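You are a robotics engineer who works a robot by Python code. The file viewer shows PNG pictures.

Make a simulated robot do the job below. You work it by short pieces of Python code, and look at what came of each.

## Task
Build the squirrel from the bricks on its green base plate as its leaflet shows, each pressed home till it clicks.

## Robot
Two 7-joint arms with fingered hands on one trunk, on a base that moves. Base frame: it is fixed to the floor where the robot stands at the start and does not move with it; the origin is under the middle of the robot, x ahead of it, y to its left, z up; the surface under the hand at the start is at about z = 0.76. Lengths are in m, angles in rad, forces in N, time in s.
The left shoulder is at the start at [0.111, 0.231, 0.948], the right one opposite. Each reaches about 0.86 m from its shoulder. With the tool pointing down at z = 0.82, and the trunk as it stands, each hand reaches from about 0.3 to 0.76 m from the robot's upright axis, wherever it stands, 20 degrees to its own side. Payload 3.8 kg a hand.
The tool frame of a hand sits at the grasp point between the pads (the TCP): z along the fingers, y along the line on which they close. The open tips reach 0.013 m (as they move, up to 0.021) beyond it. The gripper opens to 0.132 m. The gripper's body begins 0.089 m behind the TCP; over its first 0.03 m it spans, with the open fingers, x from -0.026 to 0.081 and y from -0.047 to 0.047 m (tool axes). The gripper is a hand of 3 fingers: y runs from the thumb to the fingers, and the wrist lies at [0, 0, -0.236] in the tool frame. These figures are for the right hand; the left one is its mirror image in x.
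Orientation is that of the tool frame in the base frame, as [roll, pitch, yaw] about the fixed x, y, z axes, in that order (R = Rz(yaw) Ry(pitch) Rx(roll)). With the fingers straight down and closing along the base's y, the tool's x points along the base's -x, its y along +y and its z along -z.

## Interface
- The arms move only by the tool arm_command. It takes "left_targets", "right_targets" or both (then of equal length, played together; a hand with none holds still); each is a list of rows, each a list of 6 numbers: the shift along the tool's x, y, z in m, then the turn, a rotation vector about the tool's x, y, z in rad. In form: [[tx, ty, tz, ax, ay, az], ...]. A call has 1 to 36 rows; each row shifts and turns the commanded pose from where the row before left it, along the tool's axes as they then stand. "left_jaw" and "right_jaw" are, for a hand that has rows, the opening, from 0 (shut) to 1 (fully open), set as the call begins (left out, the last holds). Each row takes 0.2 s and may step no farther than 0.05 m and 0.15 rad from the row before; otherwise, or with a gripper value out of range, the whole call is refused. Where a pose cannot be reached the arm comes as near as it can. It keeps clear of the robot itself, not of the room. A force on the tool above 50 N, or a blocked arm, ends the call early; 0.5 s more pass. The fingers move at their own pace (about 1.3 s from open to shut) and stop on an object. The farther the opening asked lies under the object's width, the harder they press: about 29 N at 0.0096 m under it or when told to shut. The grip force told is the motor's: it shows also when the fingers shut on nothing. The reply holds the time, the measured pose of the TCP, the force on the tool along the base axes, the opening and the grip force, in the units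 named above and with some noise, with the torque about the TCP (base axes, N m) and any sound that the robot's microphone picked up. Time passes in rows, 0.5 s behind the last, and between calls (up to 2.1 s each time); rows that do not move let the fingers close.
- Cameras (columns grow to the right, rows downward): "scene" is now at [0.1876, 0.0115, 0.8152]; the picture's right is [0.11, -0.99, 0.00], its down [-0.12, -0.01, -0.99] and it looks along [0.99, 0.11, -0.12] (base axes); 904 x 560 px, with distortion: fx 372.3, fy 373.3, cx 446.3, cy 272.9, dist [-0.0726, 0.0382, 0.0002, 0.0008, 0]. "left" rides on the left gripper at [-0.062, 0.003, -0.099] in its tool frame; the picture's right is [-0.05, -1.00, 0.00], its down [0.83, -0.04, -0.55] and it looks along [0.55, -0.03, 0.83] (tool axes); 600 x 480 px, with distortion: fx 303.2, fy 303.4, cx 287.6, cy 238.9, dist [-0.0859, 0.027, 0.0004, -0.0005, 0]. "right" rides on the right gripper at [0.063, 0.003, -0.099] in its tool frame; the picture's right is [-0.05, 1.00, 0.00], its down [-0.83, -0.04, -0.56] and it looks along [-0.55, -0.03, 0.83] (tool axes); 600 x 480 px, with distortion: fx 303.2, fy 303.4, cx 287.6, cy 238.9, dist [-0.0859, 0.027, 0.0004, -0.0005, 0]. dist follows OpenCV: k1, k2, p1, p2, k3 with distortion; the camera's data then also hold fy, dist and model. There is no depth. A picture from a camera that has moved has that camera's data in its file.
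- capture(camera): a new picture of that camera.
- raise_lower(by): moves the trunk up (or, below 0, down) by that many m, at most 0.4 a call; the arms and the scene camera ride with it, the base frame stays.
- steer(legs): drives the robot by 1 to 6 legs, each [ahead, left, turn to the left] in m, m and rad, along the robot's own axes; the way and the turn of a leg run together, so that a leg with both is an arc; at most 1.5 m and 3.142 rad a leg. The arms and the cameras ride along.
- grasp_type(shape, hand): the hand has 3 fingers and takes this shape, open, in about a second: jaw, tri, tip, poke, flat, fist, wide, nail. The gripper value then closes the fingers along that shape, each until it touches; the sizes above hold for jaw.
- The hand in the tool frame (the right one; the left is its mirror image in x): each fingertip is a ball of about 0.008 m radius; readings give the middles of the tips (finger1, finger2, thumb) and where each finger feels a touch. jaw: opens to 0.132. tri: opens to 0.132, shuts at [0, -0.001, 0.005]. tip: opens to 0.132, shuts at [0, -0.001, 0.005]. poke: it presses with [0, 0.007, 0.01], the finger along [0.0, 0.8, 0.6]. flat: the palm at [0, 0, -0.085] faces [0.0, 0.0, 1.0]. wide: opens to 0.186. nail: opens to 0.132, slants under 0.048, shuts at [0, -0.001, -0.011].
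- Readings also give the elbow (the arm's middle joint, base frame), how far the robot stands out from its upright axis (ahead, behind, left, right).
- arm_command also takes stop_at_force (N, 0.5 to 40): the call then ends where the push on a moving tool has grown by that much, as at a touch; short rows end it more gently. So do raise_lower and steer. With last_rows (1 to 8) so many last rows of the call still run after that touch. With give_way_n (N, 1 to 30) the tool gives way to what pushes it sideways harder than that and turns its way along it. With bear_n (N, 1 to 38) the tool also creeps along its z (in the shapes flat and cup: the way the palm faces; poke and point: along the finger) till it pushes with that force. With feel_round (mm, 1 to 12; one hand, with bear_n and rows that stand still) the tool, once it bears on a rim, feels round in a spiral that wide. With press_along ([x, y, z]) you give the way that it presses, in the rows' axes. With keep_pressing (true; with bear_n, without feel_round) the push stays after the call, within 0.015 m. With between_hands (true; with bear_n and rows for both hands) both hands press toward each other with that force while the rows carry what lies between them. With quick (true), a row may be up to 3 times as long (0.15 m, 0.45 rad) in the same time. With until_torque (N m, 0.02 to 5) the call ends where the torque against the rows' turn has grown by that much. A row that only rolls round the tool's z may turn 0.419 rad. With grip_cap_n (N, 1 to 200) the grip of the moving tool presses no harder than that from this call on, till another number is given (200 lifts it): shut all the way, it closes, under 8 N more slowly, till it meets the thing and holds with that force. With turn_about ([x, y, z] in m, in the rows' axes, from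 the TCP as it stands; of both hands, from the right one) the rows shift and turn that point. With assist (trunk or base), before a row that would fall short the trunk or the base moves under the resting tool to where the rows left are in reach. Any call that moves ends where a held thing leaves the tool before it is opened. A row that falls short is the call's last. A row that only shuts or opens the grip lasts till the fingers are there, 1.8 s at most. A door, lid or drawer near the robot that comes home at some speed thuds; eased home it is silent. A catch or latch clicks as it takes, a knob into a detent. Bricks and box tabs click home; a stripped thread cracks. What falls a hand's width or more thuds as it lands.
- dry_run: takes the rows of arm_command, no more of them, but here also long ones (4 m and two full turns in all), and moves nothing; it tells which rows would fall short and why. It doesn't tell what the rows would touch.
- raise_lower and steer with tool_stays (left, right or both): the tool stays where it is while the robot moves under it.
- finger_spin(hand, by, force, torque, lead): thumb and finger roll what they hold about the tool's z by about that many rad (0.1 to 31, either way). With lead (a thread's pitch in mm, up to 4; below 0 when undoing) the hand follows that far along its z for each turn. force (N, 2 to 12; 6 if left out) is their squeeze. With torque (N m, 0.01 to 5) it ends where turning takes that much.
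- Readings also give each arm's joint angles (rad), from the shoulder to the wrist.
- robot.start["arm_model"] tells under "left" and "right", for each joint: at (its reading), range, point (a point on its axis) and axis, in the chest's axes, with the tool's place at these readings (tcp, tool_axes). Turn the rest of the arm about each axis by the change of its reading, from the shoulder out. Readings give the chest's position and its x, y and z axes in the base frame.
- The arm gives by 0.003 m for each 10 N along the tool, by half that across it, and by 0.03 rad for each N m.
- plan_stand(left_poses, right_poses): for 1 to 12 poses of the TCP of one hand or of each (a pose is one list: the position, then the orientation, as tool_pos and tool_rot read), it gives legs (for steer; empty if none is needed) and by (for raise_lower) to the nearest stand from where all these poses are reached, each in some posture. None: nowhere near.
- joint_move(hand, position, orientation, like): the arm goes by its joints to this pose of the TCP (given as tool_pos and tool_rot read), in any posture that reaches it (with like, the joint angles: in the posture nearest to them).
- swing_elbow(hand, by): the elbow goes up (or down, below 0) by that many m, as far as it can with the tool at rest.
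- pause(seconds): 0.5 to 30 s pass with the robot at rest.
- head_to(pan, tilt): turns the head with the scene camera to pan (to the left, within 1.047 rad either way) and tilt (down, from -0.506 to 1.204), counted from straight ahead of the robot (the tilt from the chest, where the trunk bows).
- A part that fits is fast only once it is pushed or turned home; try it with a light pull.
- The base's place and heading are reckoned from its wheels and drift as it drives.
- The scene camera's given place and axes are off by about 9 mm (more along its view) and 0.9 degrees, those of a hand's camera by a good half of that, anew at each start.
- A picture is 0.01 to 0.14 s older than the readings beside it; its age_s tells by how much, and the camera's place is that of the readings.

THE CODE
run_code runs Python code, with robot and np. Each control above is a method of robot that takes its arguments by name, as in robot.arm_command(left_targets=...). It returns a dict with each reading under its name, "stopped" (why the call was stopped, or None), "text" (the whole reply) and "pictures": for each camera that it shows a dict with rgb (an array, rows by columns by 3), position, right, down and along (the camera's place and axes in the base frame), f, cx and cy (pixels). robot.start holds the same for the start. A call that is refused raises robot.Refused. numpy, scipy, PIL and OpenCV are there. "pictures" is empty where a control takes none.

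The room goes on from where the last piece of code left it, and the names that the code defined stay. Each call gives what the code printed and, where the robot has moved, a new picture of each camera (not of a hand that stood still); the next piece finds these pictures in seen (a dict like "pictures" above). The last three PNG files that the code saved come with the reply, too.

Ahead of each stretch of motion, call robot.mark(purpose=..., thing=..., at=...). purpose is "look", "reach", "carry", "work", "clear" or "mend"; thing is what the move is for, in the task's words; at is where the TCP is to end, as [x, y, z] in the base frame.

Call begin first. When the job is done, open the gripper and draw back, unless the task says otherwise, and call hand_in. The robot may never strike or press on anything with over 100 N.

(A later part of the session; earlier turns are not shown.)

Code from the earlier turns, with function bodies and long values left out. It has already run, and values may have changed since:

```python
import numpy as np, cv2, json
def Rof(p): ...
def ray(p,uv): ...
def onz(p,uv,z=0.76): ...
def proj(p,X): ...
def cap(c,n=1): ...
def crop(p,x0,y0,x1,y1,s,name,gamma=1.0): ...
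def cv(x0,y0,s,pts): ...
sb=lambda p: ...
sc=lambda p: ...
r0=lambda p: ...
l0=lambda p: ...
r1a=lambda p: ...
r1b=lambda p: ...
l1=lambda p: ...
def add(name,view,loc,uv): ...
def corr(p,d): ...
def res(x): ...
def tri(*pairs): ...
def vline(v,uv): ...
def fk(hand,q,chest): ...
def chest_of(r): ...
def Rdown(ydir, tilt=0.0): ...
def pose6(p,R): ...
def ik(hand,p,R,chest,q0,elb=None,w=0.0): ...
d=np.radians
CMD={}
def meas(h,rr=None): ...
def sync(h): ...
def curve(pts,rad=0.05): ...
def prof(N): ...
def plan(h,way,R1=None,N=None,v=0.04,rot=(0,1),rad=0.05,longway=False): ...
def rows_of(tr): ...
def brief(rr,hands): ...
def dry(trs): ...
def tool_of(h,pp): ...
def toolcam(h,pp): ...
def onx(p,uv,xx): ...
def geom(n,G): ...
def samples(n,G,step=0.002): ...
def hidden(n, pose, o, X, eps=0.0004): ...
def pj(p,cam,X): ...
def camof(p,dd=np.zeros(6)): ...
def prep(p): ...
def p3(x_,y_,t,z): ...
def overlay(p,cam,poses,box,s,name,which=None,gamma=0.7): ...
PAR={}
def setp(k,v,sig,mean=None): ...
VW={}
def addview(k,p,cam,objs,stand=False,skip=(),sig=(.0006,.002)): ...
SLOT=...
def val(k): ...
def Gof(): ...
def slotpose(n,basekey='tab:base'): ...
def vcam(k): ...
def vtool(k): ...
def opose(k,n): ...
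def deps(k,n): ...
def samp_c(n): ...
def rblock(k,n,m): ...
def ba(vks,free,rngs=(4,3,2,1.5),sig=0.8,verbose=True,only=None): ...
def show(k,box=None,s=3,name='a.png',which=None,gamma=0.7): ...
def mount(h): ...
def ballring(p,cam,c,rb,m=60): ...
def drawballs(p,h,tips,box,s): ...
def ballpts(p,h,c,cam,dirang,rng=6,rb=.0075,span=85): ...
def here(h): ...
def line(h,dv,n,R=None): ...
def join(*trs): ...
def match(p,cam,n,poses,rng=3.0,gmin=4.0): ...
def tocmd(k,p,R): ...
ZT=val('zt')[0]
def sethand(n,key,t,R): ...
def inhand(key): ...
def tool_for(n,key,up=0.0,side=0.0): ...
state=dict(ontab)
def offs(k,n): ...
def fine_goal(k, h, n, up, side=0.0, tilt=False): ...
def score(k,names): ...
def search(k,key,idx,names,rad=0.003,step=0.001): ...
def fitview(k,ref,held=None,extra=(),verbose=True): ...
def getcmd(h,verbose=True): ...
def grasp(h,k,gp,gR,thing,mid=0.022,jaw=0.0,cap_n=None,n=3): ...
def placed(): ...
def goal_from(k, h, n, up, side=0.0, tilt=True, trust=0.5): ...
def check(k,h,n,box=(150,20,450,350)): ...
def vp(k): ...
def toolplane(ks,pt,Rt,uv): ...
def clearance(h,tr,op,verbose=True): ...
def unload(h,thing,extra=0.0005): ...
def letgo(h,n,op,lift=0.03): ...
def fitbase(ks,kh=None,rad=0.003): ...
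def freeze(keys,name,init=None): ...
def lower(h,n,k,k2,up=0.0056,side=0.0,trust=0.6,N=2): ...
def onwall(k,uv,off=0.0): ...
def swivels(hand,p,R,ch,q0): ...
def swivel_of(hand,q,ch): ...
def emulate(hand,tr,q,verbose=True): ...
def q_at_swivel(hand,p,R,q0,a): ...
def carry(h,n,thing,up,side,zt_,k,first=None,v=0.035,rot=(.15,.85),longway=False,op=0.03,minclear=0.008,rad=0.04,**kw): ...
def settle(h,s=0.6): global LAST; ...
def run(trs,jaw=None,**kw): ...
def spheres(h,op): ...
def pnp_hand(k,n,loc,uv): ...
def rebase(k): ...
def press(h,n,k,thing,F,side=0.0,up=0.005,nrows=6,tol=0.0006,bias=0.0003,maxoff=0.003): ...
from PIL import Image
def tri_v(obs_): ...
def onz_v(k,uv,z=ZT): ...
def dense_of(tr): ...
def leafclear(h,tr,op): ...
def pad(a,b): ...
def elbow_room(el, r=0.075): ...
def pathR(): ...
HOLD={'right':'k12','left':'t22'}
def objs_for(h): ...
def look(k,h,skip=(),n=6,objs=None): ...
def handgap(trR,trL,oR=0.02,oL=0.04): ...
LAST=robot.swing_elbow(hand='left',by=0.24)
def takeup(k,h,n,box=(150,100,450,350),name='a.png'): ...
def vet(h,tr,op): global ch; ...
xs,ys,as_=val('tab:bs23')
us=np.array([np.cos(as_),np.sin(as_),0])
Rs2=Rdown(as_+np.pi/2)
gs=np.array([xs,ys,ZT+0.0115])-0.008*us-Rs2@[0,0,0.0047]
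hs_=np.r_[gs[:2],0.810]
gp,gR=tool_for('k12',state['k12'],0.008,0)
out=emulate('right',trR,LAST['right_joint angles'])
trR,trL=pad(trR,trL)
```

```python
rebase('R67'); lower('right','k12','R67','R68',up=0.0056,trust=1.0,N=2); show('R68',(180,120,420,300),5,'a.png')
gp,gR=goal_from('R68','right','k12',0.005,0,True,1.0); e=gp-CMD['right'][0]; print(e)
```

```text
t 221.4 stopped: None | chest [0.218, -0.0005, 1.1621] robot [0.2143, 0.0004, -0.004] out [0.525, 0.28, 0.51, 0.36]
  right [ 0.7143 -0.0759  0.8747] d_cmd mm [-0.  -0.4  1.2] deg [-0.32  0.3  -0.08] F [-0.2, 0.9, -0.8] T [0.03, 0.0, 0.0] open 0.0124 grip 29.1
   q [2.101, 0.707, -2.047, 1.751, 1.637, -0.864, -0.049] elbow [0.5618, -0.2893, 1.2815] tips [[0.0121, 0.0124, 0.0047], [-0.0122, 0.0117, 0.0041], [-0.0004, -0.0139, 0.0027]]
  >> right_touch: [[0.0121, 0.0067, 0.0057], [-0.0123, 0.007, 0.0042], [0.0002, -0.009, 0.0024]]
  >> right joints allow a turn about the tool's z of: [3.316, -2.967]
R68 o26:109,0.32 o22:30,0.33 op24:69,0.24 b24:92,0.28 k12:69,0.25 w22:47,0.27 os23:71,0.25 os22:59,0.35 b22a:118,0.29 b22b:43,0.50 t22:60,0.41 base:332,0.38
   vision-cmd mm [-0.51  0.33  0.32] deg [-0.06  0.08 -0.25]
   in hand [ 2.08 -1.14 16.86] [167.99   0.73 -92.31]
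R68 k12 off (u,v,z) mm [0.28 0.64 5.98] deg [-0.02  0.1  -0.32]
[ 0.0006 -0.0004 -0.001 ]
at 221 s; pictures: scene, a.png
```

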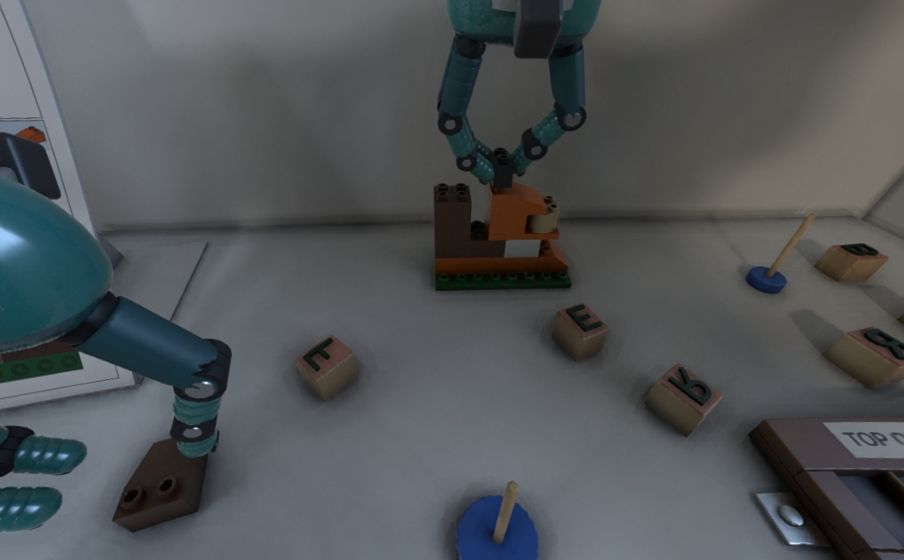

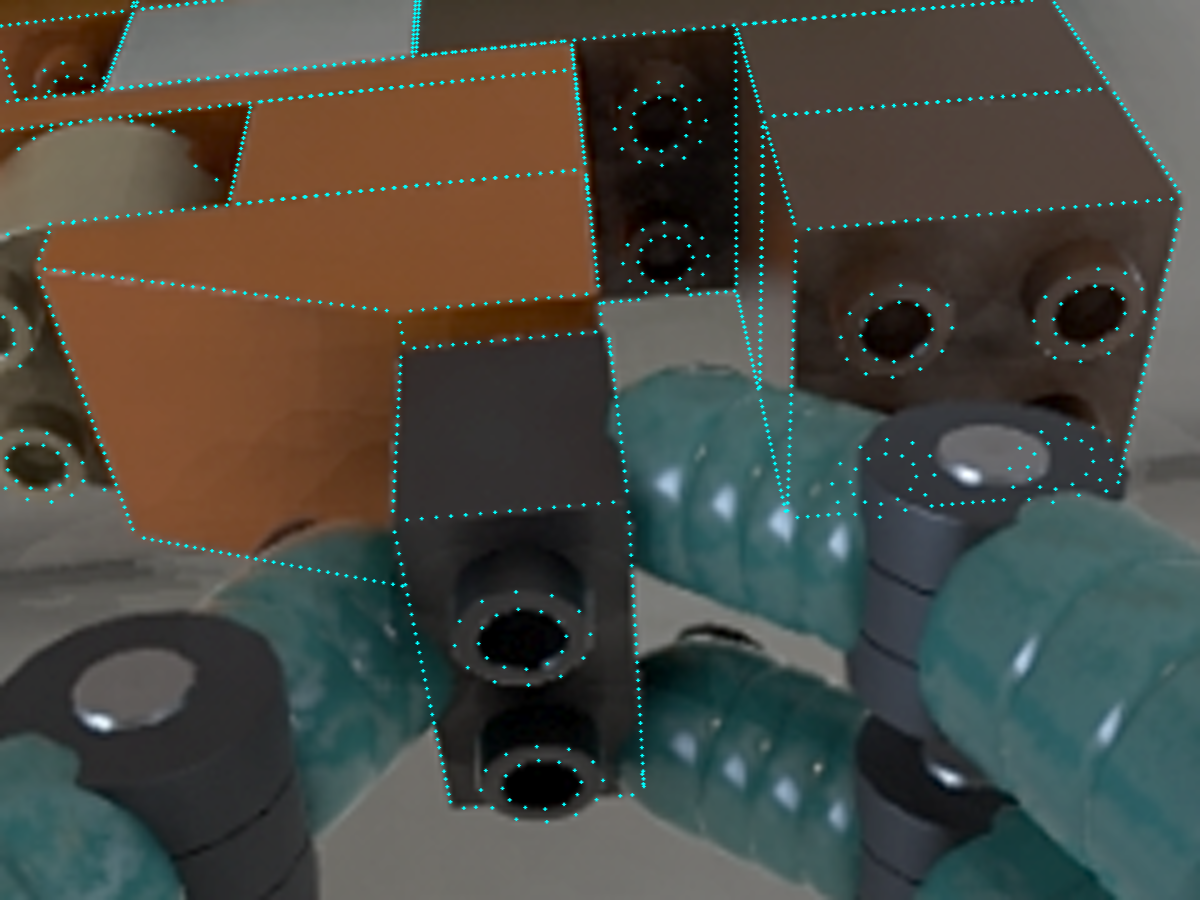

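```python
ok=press('right','k12','R68',"black 1x2 brick",13,bias=0.0,tol=0.0009); print(ok)
check('R69','right','k12',(180,110,420,300))
```

```text
t 222.8 stopped: None | chest [0.2172, -0.0005, 1.1624] robot [0.2143, 0.0004, -0.004] out [0.525, 0.28, 0.51, 0.36]
  right [ 0.7159 -0.0757  0.8706] d_cmd mm [ 0.9  0.1 -2.9] deg [-0.29 -0.01  0.03] F [-1.0, -1.5, 12.3] T [0.04, 0.03, -0.04] open 0.0129 grip 28.7
   q [2.093, 0.705, -2.047, 1.749, 1.623, -0.859, -0.049] elbow [0.5627, -0.293, 1.2798] tips [[0.0122, 0.0108, 0.0048], [-0.0122, 0.0117, 0.0041], [-0.0004, -0.0139, 0.0027]]
  >> left_mean force: [0.38, -0.33, 0.01]
  >> right_mean force: [-1.5, -0.92, 13.43]
  >> right_touch: [[0.0119, 0.0059, 0.0054], [-0.0114, 0.0075, 0.0034], [0.0001, -0.0083, 0.0033]]
  >> right joints allow a turn about the tool's z of: [3.316, -2.967]
False
R69 o26:110,0.33 o22:33,0.30 op24:68,0.24 b24:87,0.22 k12:70,0.21 w22:47,0.23 os23:73,0.31 os22:58,0.40 b22a:111,0.28 b22b:41,0.30 t22:64,0.33 base:323,0.34
   vision-cmd mm [-1.95  0.61 -0.29] deg [ 0.11 -0.28 -0.09]
   in hand [ 1.94 -1.18 15.73] [168.75   0.42 -92.16]
R69 k12 off (u,v,z) mm [0.28 0.51 3.61] deg [-1.15 -0.25  0.1 ]
at 223 s; pictures: scene, right, a.png
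```

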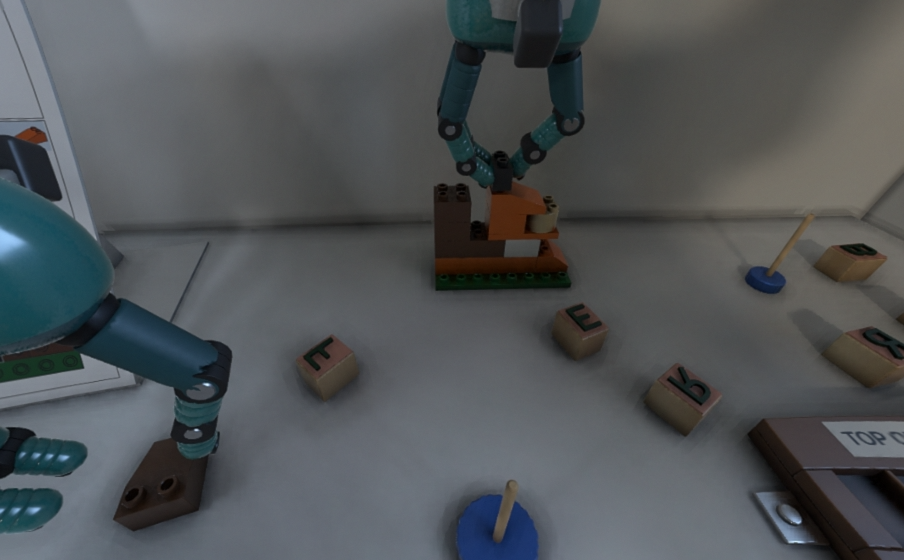

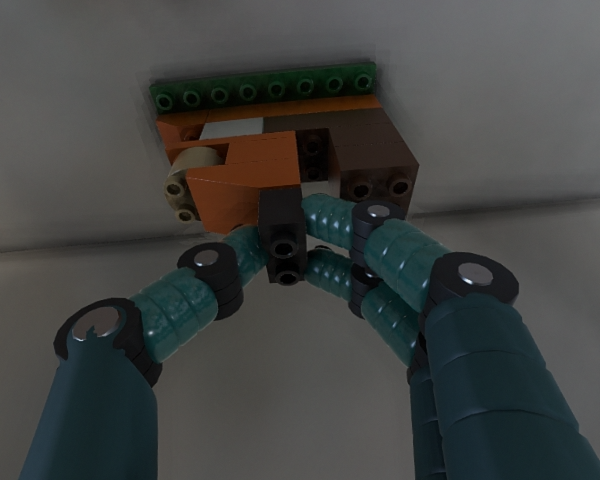

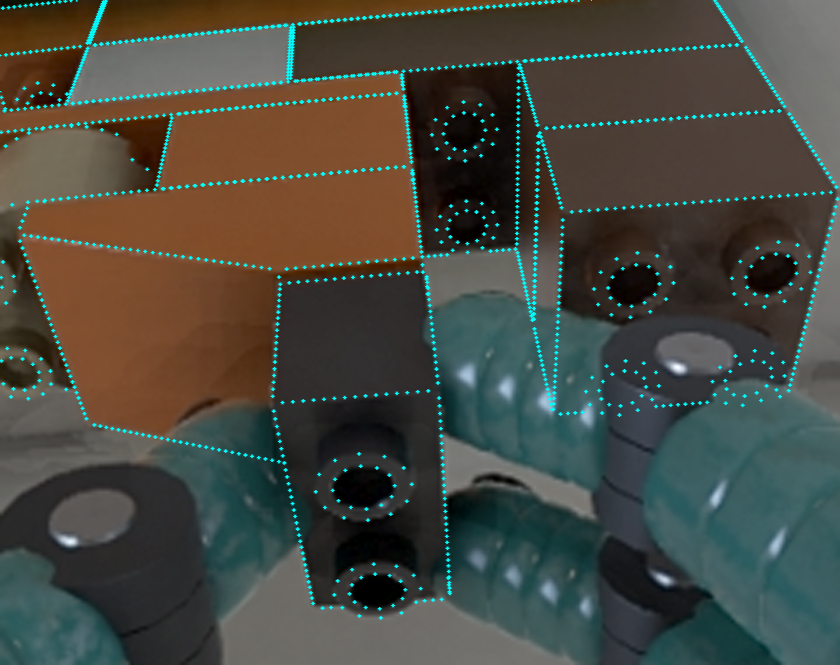

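```python
robot.mark(purpose="work", thing="black 1x2 brick", at=[float(v) for v in tool_for('k12',state['k12'])[0]])
gR=CMD['right'][1]
rr=run({'right':line('right',[0,0,0],5)},bear_n=19,press_along=[float(v) for v in gR.T@[0,0,-1.]])
check('R70','right','k12',(180,110,420,300))
```

```text
t 224.0 stopped: None | chest [0.2169, -0.001, 1.1629] robot [0.2143, 0.0004, -0.004] out [0.525, 0.28, 0.51, 0.36]
  right [ 0.7158 -0.075   0.8709] d_cmd mm [ 0.8  0.8 -2.6] deg [-0.36 -0.24  0.08] F [-1.6, -2.1, 19.1] T [-0.04, -0.04, 0.03] open 0.0138 grip 29.4
   q [2.089, 0.703, -2.047, 1.747, 1.618, -0.857, -0.045] elbow [0.5651, -0.2923, 1.2774] tips [[0.0122, 0.0108, 0.0048], [-0.0122, 0.0117, 0.0041], [-0.0004, -0.0139, 0.0027]]
  >> left_mean force: [0.01, -0.29, -0.03]
  >> right_mean force: [-1.68, -1.4, 16.93]
  >> right_touch: [[0.0109, 0.007, 0.0041], [-0.0118, 0.0071, 0.0033], [0.0, -0.0088, 0.0033]]
  >> right joints allow a turn about the tool's z of: [3.316, -2.967]
R70 o26:110,0.37 o22:28,0.31 op24:66,0.23 b24:91,0.30 k12:70,0.23 w22:47,0.21 os23:69,0.31 os22:58,0.51 b22a:106,0.26 b22b:42,0.25 t22:64,0.27 base:334,0.35
   vision-cmd mm [-1.8  -0.02 -1.15] deg [ 0.22 -0.27 -0.16]
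   in hand [ 1.88 -1.31 15.17] [168.75   1.67 -92.46]
R70 k12 off (u,v,z) mm [0.22 0.47 3.6 ] deg [-1.36  0.99  0.12]
at 224 s; pictures: scene, a.png
```

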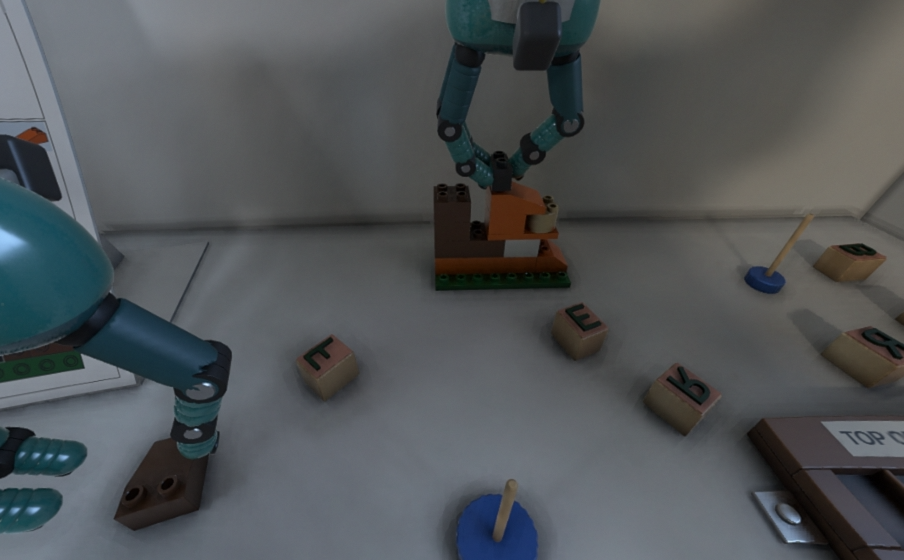

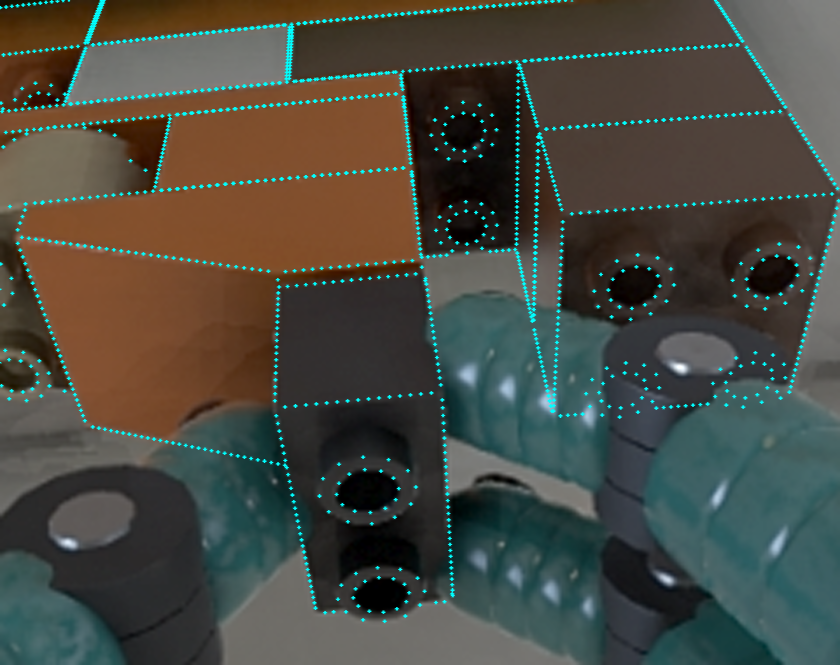

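```python
p=getcmd('right'); CMD['right']=(p,CMD['right'][1])
vb=p3(*val('tab:base'),0)[1]
tgt=np.r_[p[:2],meas('right')[0][2]+0.0005]-vb[:,1]*0.0010-vb[:,0]*0.0002
robot.mark(purpose="mend", thing="black 1x2 brick", at=[float(v) for v in tgt])
rr=run({'right':[CMD['right'],(np.r_[p[:2],tgt[2]],CMD['right'][1]),(tgt,CMD['right'][1]),(tgt,CMD['right'][1])]})
look('R71','right'); VW['R71']['cmd']=(meas('right')[0]+[-0.0015,0,0],meas('right')[1]); fitview('R71',placed(),'k12'); show('R71',(180,120,420,300),5,'a.png')
```

```text
aim right [ 0.7154 -0.076   0.8607] - tracked mm [  0.4  -0.2 -12.8]
t 225.3 stopped: None | chest [0.2187, -0.0008, 1.1629] robot [0.2143, 0.0004, -0.004] out [0.526, 0.28, 0.51, 0.361]
  right [ 0.7181 -0.0761  0.871 ] d_cmd mm [ 1.7  0.1 -0.4] deg [-0.49  0.18 -0.02] F [0.5, -1.0, 1.6] T [-0.01, -0.01, 0.0] open 0.0135 grip 29.3
   q [2.087, 0.705, -2.04, 1.742, 1.627, -0.866, -0.058] elbow [0.5656, -0.2961, 1.2803] tips [[0.0118, 0.0118, 0.005], [-0.0122, 0.0136, 0.0041], [-0.0004, -0.0139, 0.0027]]
  >> right_touch: [[0.0111, 0.0072, 0.0047], [-0.0124, 0.0085, 0.0041], [0.0001, -0.0083, 0.0027]]
  >> right joints allow a turn about the tool's z of: [3.316, -2.793]
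R71 o26:110,0.34 o22:31,0.31 op24:65,0.28 b24:97,0.36 k12:73,0.28 w22:47,0.31 os23:74,0.32 os22:58,0.45 b22a:120,0.28 b22b:48,0.37 t22:62,0.39 base:325,0.37
   vision-cmd mm [-1.01  0.83 -0.06] deg [ 0.23 -0.28 -0.01]
   in hand [ 2.11 -1.18 16.25] [168.52   2.   -92.21]
R71 k12 off (u,v,z) mm [ 0.2  -1.03  3.69] deg [-0.73  1.41 -0.13]
at 225 s; pictures: scene, a.png
```

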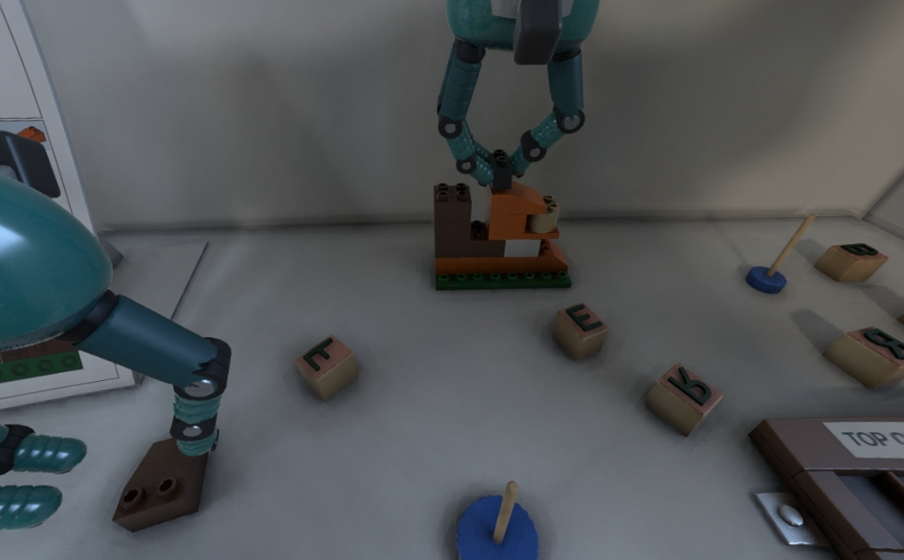

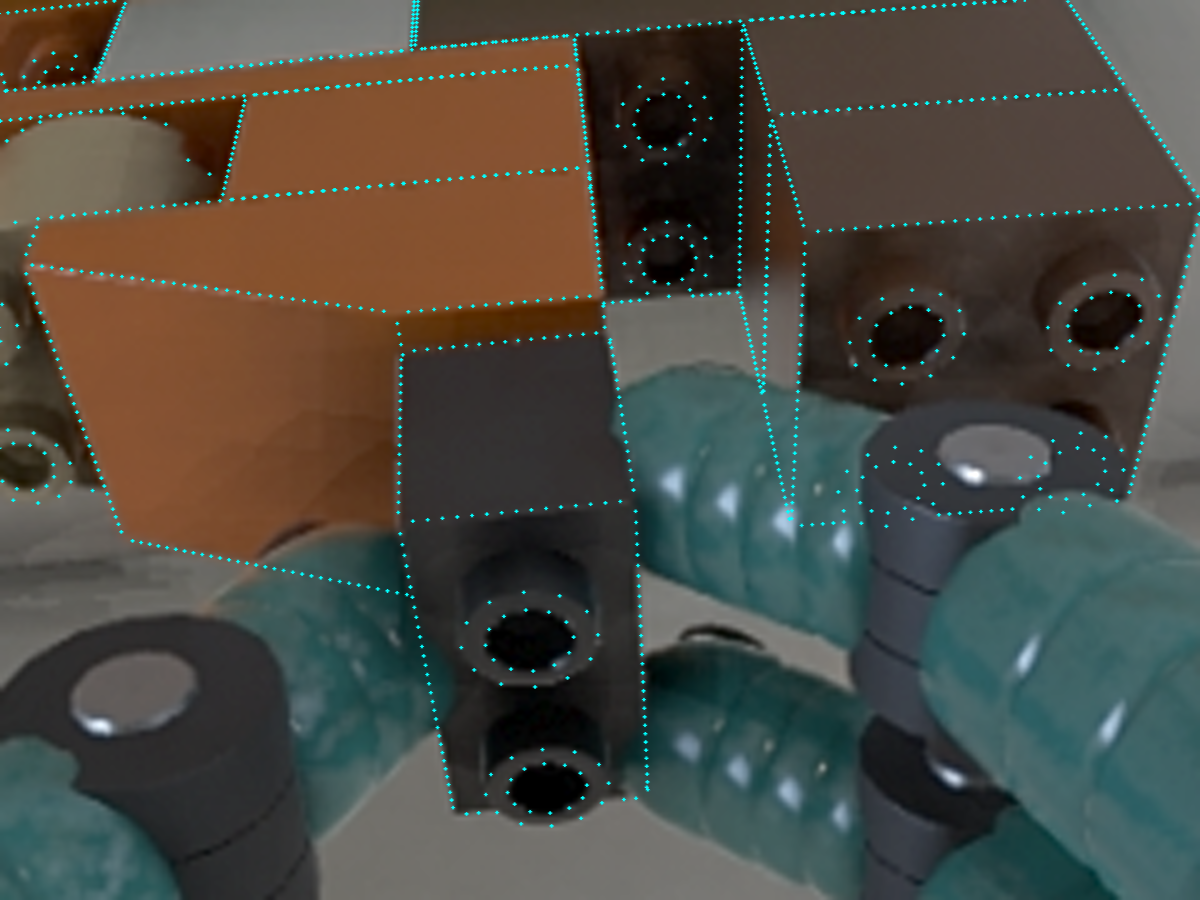

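```python
robot.mark(purpose="work", thing="black 1x2 brick", at=[float(v) for v in tool_for('k12',state['k12'])[0]])
gR=CMD['right'][1]
rr=run({'right':line('right',[0,0,0],6)},bear_n=16,press_along=[float(v) for v in gR.T@[0,0,-1.]])
look('R72','right'); VW['R72']['cmd']=(meas('right')[0]+[-0.002,0.0005,-0.0005],meas('right')[1]); fitview('R72',placed(),'k12'); show('R72',(180,120,420,300),5,'a.png')
```

```text
t 226.7 stopped: None | chest [0.2181, -0.0007, 1.1618] robot [0.2143, 0.0004, -0.004] out [0.526, 0.28, 0.51, 0.361]
  right [ 0.7165 -0.0756  0.8656] d_cmd mm [ 0.1  0.6 -5.8] deg [-0.35 -0.12  0.02] F [-2.8, -2.0, 16.9] T [0.02, 0.01, -0.01] open 0.0137 grip 28.5
   q [2.075, 0.702, -2.042, 1.737, 1.611, -0.859, -0.049] elbow [0.5653, -0.2927, 1.2737] tips [[0.0118, 0.0118, 0.005], [-0.0117, 0.0123, 0.0044], [-0.0004, -0.0139, 0.0027]]
  >> left_mean force: [-0.08, -0.39, 0.11]
  >> right_mean force: [-1.64, -1.78, 11.86]
  >> right_touch: [[0.0108, 0.0071, 0.0055], [-0.0119, 0.007, 0.0045], [-0.0006, -0.0091, 0.0034]]
  >> right joints allow a turn about the tool's z of: [3.316, -2.967]
  >> heard: click
R72 o26:110,0.33 o22:33,0.32 op24:69,0.29 b24:90,0.23 k12:63,0.22 w22:47,0.17 os23:70,0.30 os22:57,0.37 b22a:106,0.28 b22b:41,0.23 t22:63,0.34 base:326,0.36
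   vision-cmd mm [ 1.02 -0.23  0.78] deg [ 0.23 -0.29  0.02]
   in hand [ 2.09 -1.17 15.24] [168.     1.5  -92.17]
R72 k12 off (u,v,z) mm [ 0.18 -0.85 -0.38] deg [-0.51  0.74 -0.01]
at 227 s; pictures: scene, right, a.png
```

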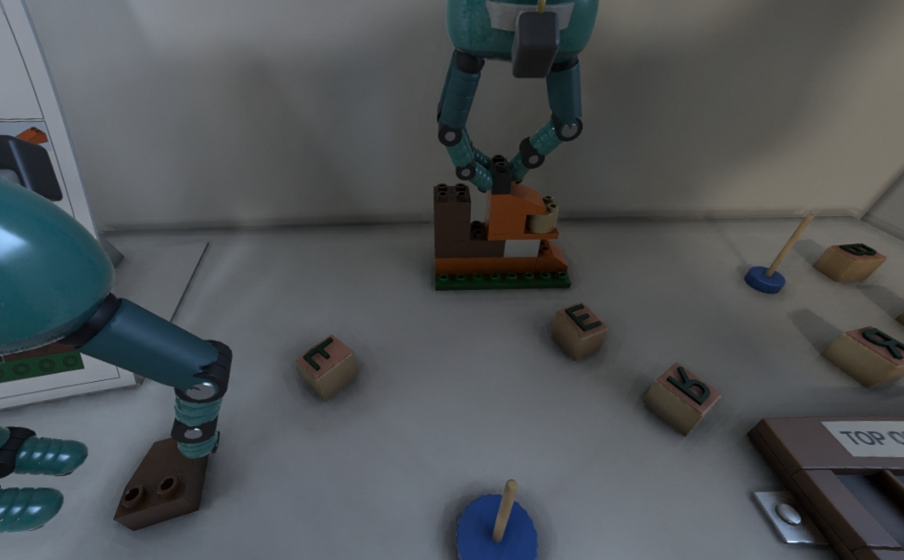

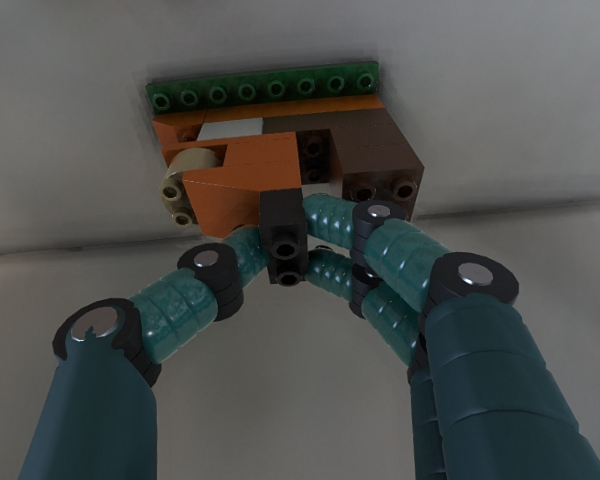

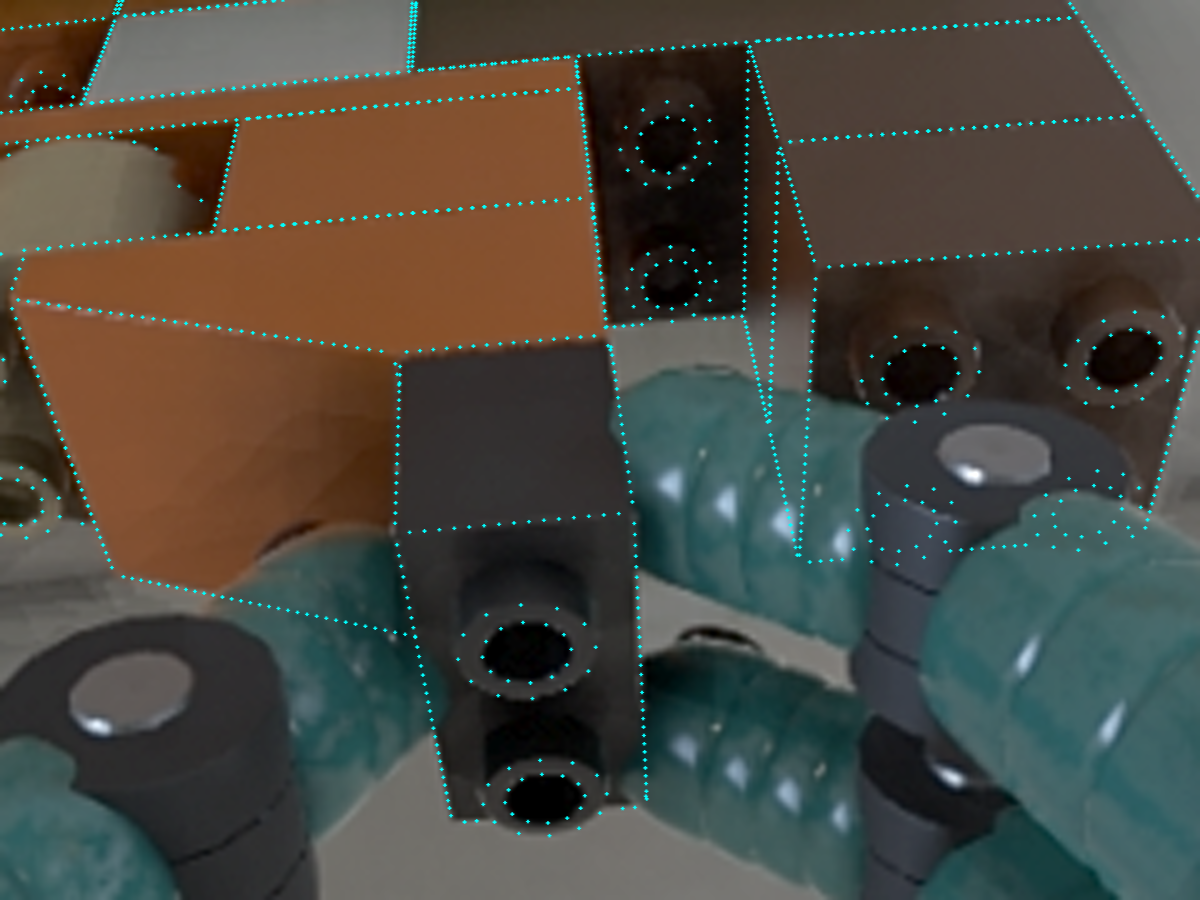

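```python
unload('right',"black 1x2 brick")
p0=CMD['right'][0]; park=np.array([0.68,-0.25,0.93])
trR=join(line('right',[0,0,0],2),plan('right',[p0+[0,0,0.045],park],v=0.03,rad=0.025))
print(np.array([p for p,_ in trR[:8]]).round(4))
if vet('right',trR,0.028):
    print('room',round(min(elbow_room(e)[0] for _,e in emulate('right',trR,LAST['right_joint angles'],False))*1000))
    robot.mark(purpose="clear", thing="black 1x2 brick", at=[float(v) for v in park])
    rr=run({'right':trR},jaw={'right':0.027}); state['k12']='mod:base'; HOLD['right']=None
    look('S73','scene'); fitbase('S73')
    look('L73','left'); VW['L73']['cmd']=meas('left'); fitview('L73',['bs23'])
    k,n='L73','bs23'
    PAR['tab:'+n][1][:]=val('tab:'+n); sig=PAR['tab:'+n][2].copy(); PAR['tab:'+n][2][:]=[.0005,.0005,.05]
    M=ba([k],['v:'+k,'tab:'+n],rngs=(2,1.5,1.5),only=[n],verbose=False); PAR['tab:'+n][2][:]=sig
    print(n,val('tab:'+n),[(len(m['w']),np.median(abs(rblock(k,n_,m))).round(2)) for _,n_,m in M], (vtool(k)[0]-meas(VW[k]['cam'])[0])*1000)
    rebase('L73')
    xs,ys,as_=val('tab:bs23'); us=np.array([np.cos(as_),np.sin(as_),0]); Rs2=Rdown(as_+np.pi/2+d(1.2))
    gs=np.array([xs,ys,ZT+0.0125])-0.0072*us-Rs2@[0,0,0.0047]
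    if grasp('left','L73',gs,Rs2,"brown 2x3 slope",mid=0.018): takeup('L74','left','bs23')
```

```text
aim right [ 0.7171 -0.0764  0.8592] - tracked mm [  0.8  -0.1 -12.2]
t 227.3 stopped: None | chest [0.218, -0.0006, 1.1618] robot [0.2143, 0.0005, -0.004] out [0.526, 0.28, 0.51, 0.361]
  right [ 0.7165 -0.0757  0.8668] d_cmd mm [0.1 0.5 0.7] deg [-0.38  0.17  0.01] F [0.6, -0.5, 2.1] T [0.07, -0.03, 0.01] open 0.0136 grip 28.8
   q [2.079, 0.705, -2.039, 1.74, 1.618, -0.864, -0.054] elbow [0.5653, -0.2927, 1.2737] tips [[0.0118, 0.0118, 0.005], [-0.012, 0.0126, 0.0043], [-0.0004, -0.0139, 0.0027]]
  >> right_touch: [[0.011, 0.0073, 0.0049], [-0.0118, 0.008, 0.0047], [0.0003, -0.0073, 0.003]]
  >> right joints allow a turn about the tool's z of: [3.316, -2.967]
[[ 0.7164 -0.0762  0.8661]
 [ 0.7164 -0.0762  0.8661]
 [ 0.7164 -0.0762  0.8661]
 [ 0.7164 -0.0762  0.8731]
 [ 0.7163 -0.0764  0.8899]
 [ 0.7137 -0.0887  0.9104]
 [ 0.7079 -0.1168  0.9155]
 [ 0.7019 -0.1453  0.9186]]
clear mm: back wall 63 right wall 248 sticks 97 rows 12
leaflet clear mm 225 end 405
hand gap mm 168
  end q [ 2.2   1.28 -2.16  2.06  1.6  -0.9  -0.35] elbow [ 0.465 -0.447  1.314] swivel 35 min elbow-wall mm 36 end 36
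     [ 2.08  0.71 -2.16  1.75  1.6  -0.91 -0.35] [ 2.2   1.28 -2.02  2.06  1.68 -0.86 -0.05]
every row is in reach
room 38
t 231.6 stopped: None | chest [0.2191, -0.0009, 1.1617] robot [0.2143, 0.0004, -0.004] out [0.491, 0.28, 0.511, 0.523]
  right [ 0.6801 -0.2499  0.9319] d_cmd mm [0.1 0.1 1.9] deg [-0.49  0.18 -0.02] F [0.2, -0.2, 0.4] T [-0.01, 0.0, 0.04] open 0.0269 grip 0.0
   q [2.22, 1.281, -2.155, 2.058, 1.609, -0.915, -0.349] elbow [0.4677, -0.4484, 1.3136] tips [[0.0111, 0.0211, 0.0055], [-0.0116, 0.0205, 0.0056], [0.0002, -0.0234, 0.0046]]
  >> right joints allow a turn about the tool's z of: [3.316, -2.618]
base [ 0.7158 -0.0843  1.504 ] moved [0.6 0.1 1.2] S73/o26:92,0.34 S73/o22:59,0.48 S73/op24:81,0.30 S73/b24:85,0.26 S73/k12:96,0.30 S73/w22:47,0.25 S73/os23:106,0.25 S73/os22:74,0.27 S73/b22a:112,0.28 S73/b22b:26,0.14 S73/t22:50,0.40 S73/base:221,0.30
L73 bs23:125,0.25
   vision-cmd mm [-1.29  1.44  1.22] deg [-0.1   0.08 -0.05]
bs23 [0.5358 0.1488 0.2079] [(125, np.float64(0.23))] [-1.1879  1.3847  1.1978]
t 233.7 stopped: None | chest [0.219, -0.0009, 1.1617] robot [0.2143, 0.0004, -0.004] out [0.491, 0.28, 0.506, 0.523]
  left [0.5309 0.1471 0.7784] d_cmd mm [ 2.1 -0.2 -0.1] deg [ 0.06 -0.1   0.22] F [-0.1, -0.5, 0.3] T [0.01, 0.0, 0.03] open 0.0456 grip 0.0
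   q [1.004, 0.929, -1.119, 2.248, -2.087, 1.593, 0.126] elbow [0.473, 0.4405, 1.0221] tips [[-0.0117, 0.0312, 0.0055], [0.0127, 0.0311, 0.0054], [-0.0004, -0.0312, 0.0044]]
  >> left joints allow a turn about the tool's z of: [3.316, -3.142]
t 235.5 stopped: None | chest [0.219, -0.0009, 1.1617] robot [0.2143, 0.0004, -0.004] out [0.491, 0.28, 0.506, 0.523]
  left [0.5309 0.1471 0.7784] d_cmd mm [ 2.1 -0.2 -0.1] deg [ 0.06 -0.1   0.22] F [-0.2, -0.7, -0.4] T [-0.03, 0.01, -0.01] open 0.0276 grip 29.7
   q [1.004, 0.929, -1.119, 2.248, -2.089, 1.593, 0.127] elbow [0.473, 0.4405, 1.0221] tips [[-0.0113, 0.0218, 0.0049], [0.0124, 0.0214, 0.0044], [0.0, -0.0218, 0.0028]]
  >> left_mean force: [0.03, -0.06, 0.11]
  >> left_touch: [[-0.0107, 0.016, 0.005], [0.0121, 0.0171, 0.0044], [0.0001, -0.0159, 0.003]]
  >> right_mean force: [0.09, 0.05, -0.09]
  >> left joints allow a turn about the tool's z of: [3.316, -3.142]
   in hand [-6.46 -1.33 17.11] [ 178.81   -0.15 -177.18] [(90, np.float64(0.24))]
at 236 s; pictures: scene, right, left, a.png
```

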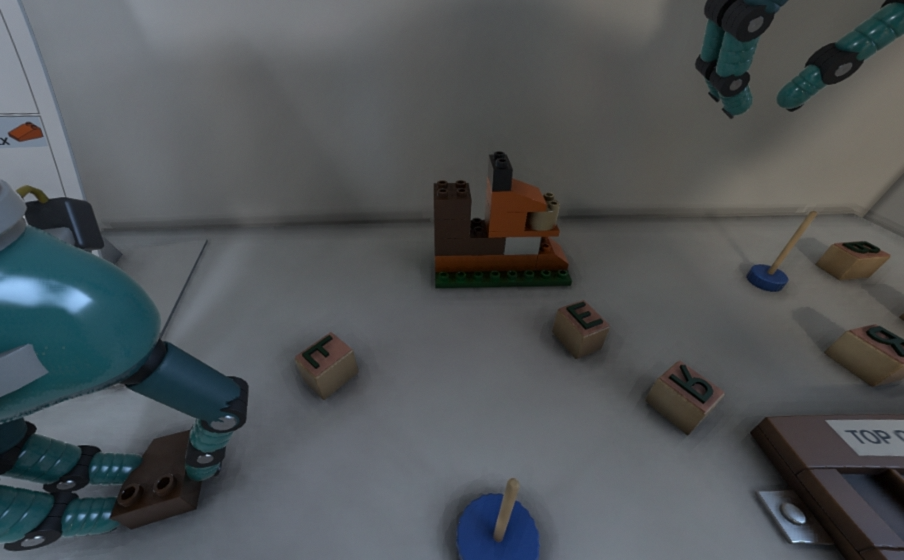

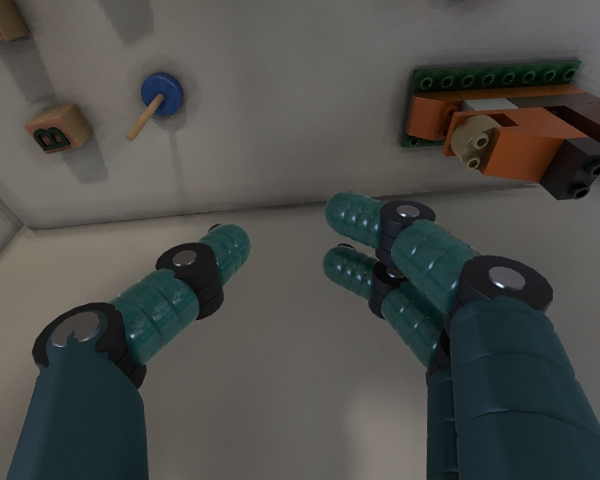

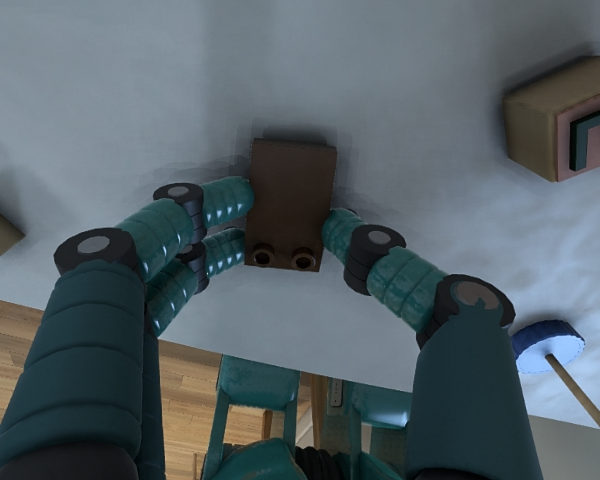

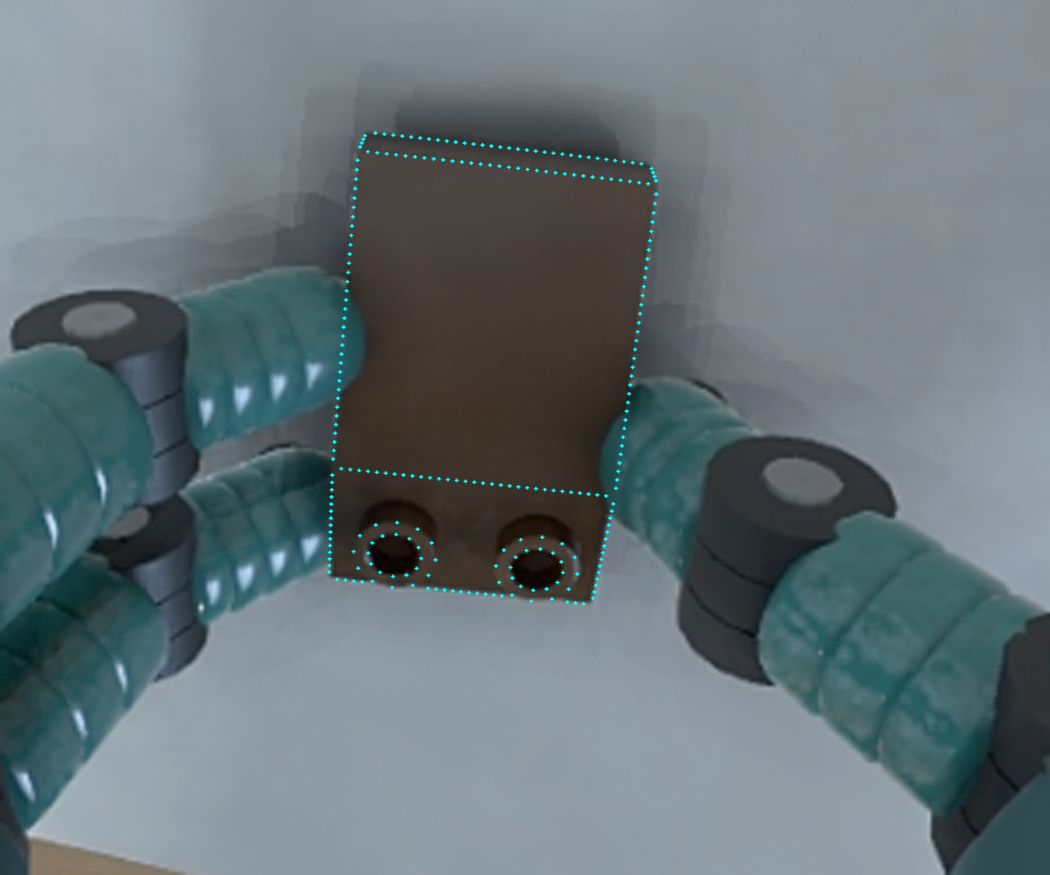

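```python
CMD['left']=(getcmd('left'),CMD['left'][1])
gp,gR=tool_for('bs23',state['bs23'],0.0075,0); p0=CMD['left'][0]; print(gp,np.degrees(np.arctan2(gR[1,1],gR[0,1])))
trL=plan('left',[[p0[0]+0.004,p0[1]-0.004,0.835],[0.64,0.04,0.892],[gp[0],gp[1],0.895],gp],gR,v=0.03,rot=(.15,.8),rad=0.03); trL+=[trL[-1]]
if vet('left',trL,0.03):
    robot.mark(purpose="carry", thing="brown 2x3 slope", at=[float(v) for v in tool_for('bs23',state['bs23'])[0]])
    rr=run({'left':trL}); settle('left',0.5)
    look('L75','left'); VW['L75']['cmd']=meas('left'); fitview('L75',placed(),'bs23'); show('L75',(150,60,450,420),3.2,'a.png')
```

```text
aim left [0.5304 0.1467 0.7771] - tracked mm [ 1.6 -0.7 -1.4]
[ 0.7185 -0.035   0.8691] 178.996228096946
clear mm: back wall 20 right wall 484 sticks 122 rows 18
leaflet clear mm 65 end 168
hand gap mm 106
  end q [ 1.47  0.31 -0.95  1.25 -1.98  1.75  1.11] elbow [0.571 0.219 1.069] swivel -25 min elbow-wall mm 708 end 708
     [ 1.    0.31 -1.12  1.25 -2.09  1.59  0.12] [ 1.48  0.94 -0.91  2.29 -1.87  1.85  1.22]
every row is in reach
t 239.3 stopped: None | chest [0.2183, -0.0015, 1.1611] robot [0.2143, 0.0004, -0.004] out [0.569, 0.28, 0.312, 0.521]
  left [ 0.7178 -0.0347  0.8684] d_cmd mm [-0.7  0.3 -0.7] deg [-0.15  0.11  0.02] F [-0.3, -0.3, 0.2] T [0.0, 0.01, 0.02] open 0.0276 grip 28.9
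   q [1.52, 0.344, -1.07, 1.243, -1.868, 1.662, 1.136] elbow [0.5762, 0.2236, 1.0916] tips [[-0.0113, 0.0218, 0.0049], [0.0124, 0.0214, 0.0044], [0.0, -0.0218, 0.0028]]
  >> left_touch: [[-0.0116, 0.0158, 0.0051], [0.0119, 0.0165, 0.0048], [0.0004, -0.0144, 0.0037]]
  >> left joints allow a turn about the tool's z of: [4.189, -1.92]
L75 o26:46,0.37 b24:25,0.21 k12:81,0.22 bs23:99,0.22 t22:17,0.33 base:132,0.26
   vision-cmd mm [-1.84 -0.83  1.96] deg [ 0.01 -0.18  0.13]
   in hand [-6.81 -1.32 16.69] [ 178.95   -0.2  -177.14]
L75 bs23 off (u,v,z) mm [-0.14  2.57  9.15] deg [-0.05  0.18  0.11]
at 240 s; pictures: scene, left, a.png
```

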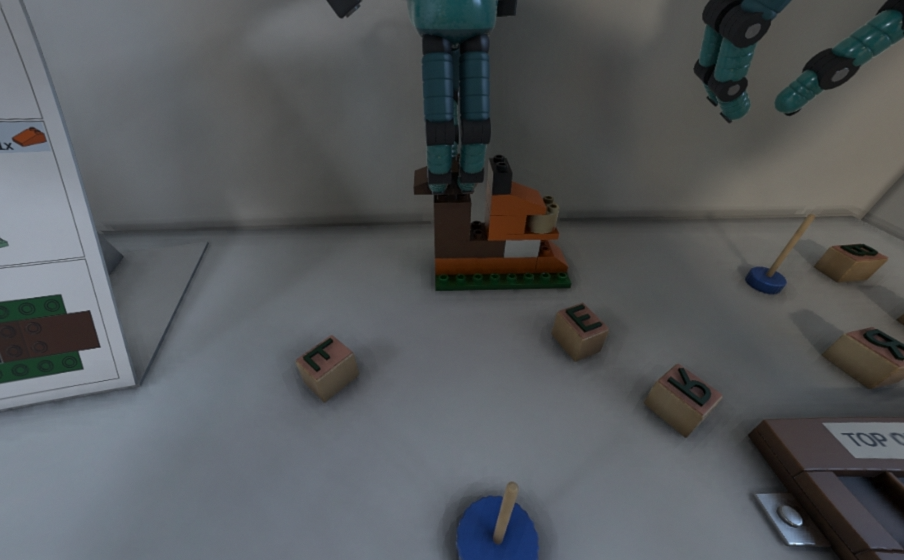

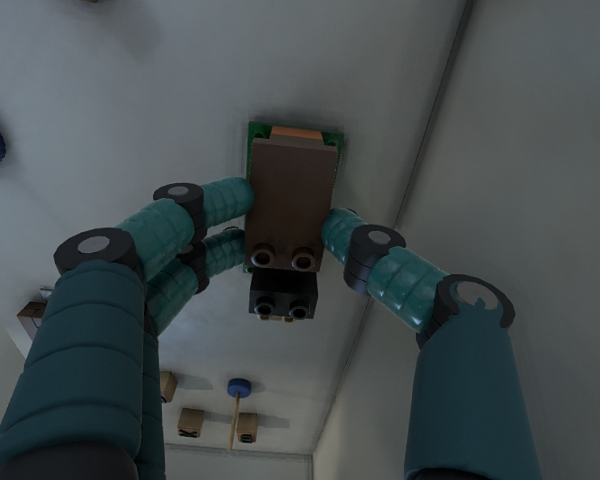

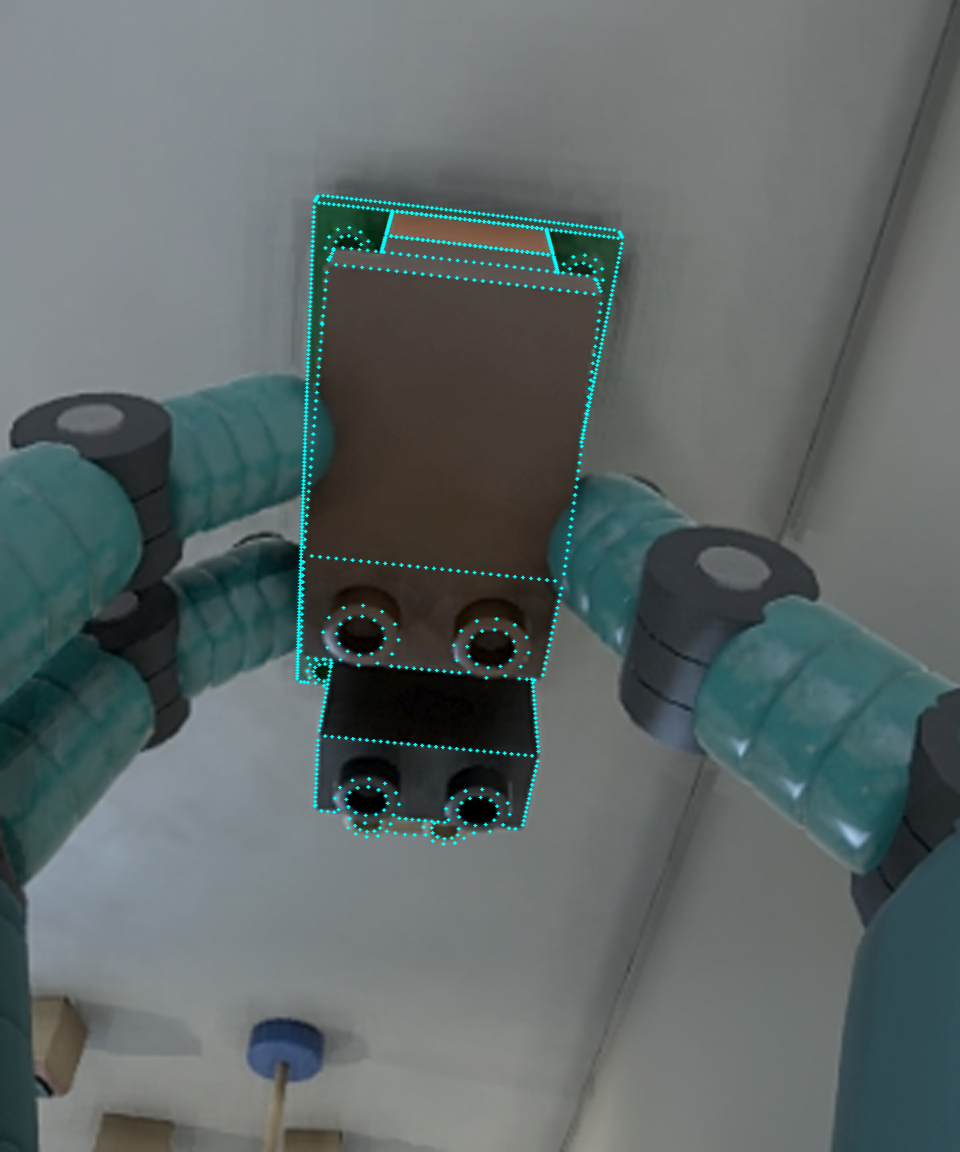

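```python
rebase('L75'); lower('left','bs23','L75','L76',up=0.0058,trust=1.0,N=2)
gp,gR=goal_from('L76','left','bs23',0.005,0,True,1.0); e=gp-CMD['left'][0]; print(e)
look('S76','scene'); fitview('S76',placed())
t,R=opose('L76','bs23'); X=np.array([[.0239,.0159,0],[.0239,.0159,.007],[.0239,-.0159,.007],[-.008,.0159,.0192],[-.0239,.0159,0],[-.0239,.0159,.0192]])@R.T+t
uv=pj(VW['S76']['p'],vcam('S76'),X); im=cv2.resize(np.ascontiguousarray(VW['S76']['p']['rgb'][140:230,400:530]).astype(np.uint8),None,fx=9,fy=9,interpolation=cv2.INTER_CUBIC)
im=np.clip(im*1.6,0,255).astype(np.uint8)
for a,b in uv: cv2.circle(im,(int((a-400+.5)*9),int((b-140+.5)*9)),3,(0,255,255),-1)
Image.fromarray(im).save('a.png')
```

```text
t 240.5 stopped: None | chest [0.2183, -0.0017, 1.161] robot [0.2143, 0.0004, -0.004] out [0.571, 0.28, 0.311, 0.521]
  left [ 0.721  -0.0359  0.8672] d_cmd mm [ 2.6 -0.6  0.2] deg [0.32 0.02 0.15] F [0.5, -0.6, 0.0] T [-0.01, 0.02, 0.0] open 0.0276 grip 28.7
   q [1.522, 0.335, -1.077, 1.225, -1.873, 1.66, 1.129] elbow [0.5767, 0.2207, 1.0931] tips [[-0.0113, 0.0218, 0.0049], [0.0124, 0.0214, 0.0044], [0.0, -0.0218, 0.0028]]
  >> left_touch: [[-0.0105, 0.0157, 0.0042], [0.0122, 0.0174, 0.0047], [0.0, -0.0155, 0.0025]]
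  >> left joints allow a turn about the tool's z of: [4.014, -1.92]
L76 o26:46,0.24 b24:22,0.21 k12:88,0.27 os23:8,0.51 bs23:98,0.21 t22:15,0.54 base:130,0.31
   vision-cmd mm [-0.97 -0.52  0.37] deg [ 0.34 -0.07  0.15]
   in hand [-6.71 -1.29 16.73] [ 178.8    -0.57 -177.38]
L76 bs23 off (u,v,z) mm [-0.58  0.96  6.18] deg [-0.2   0.02  0.4 ]
[ 0.001   0.0005 -0.0012]
S76 o26:92,0.29 o22:65,0.55 op24:86,0.39 b24:87,0.21 k12:97,0.27 w22:47,0.31 os23:97,0.26 os22:76,0.20 b22a:47,0.23 b22b:26,0.19 t22:49,0.21 base:229,0.25
at 241 s; pictures: scene, left, a.png
```

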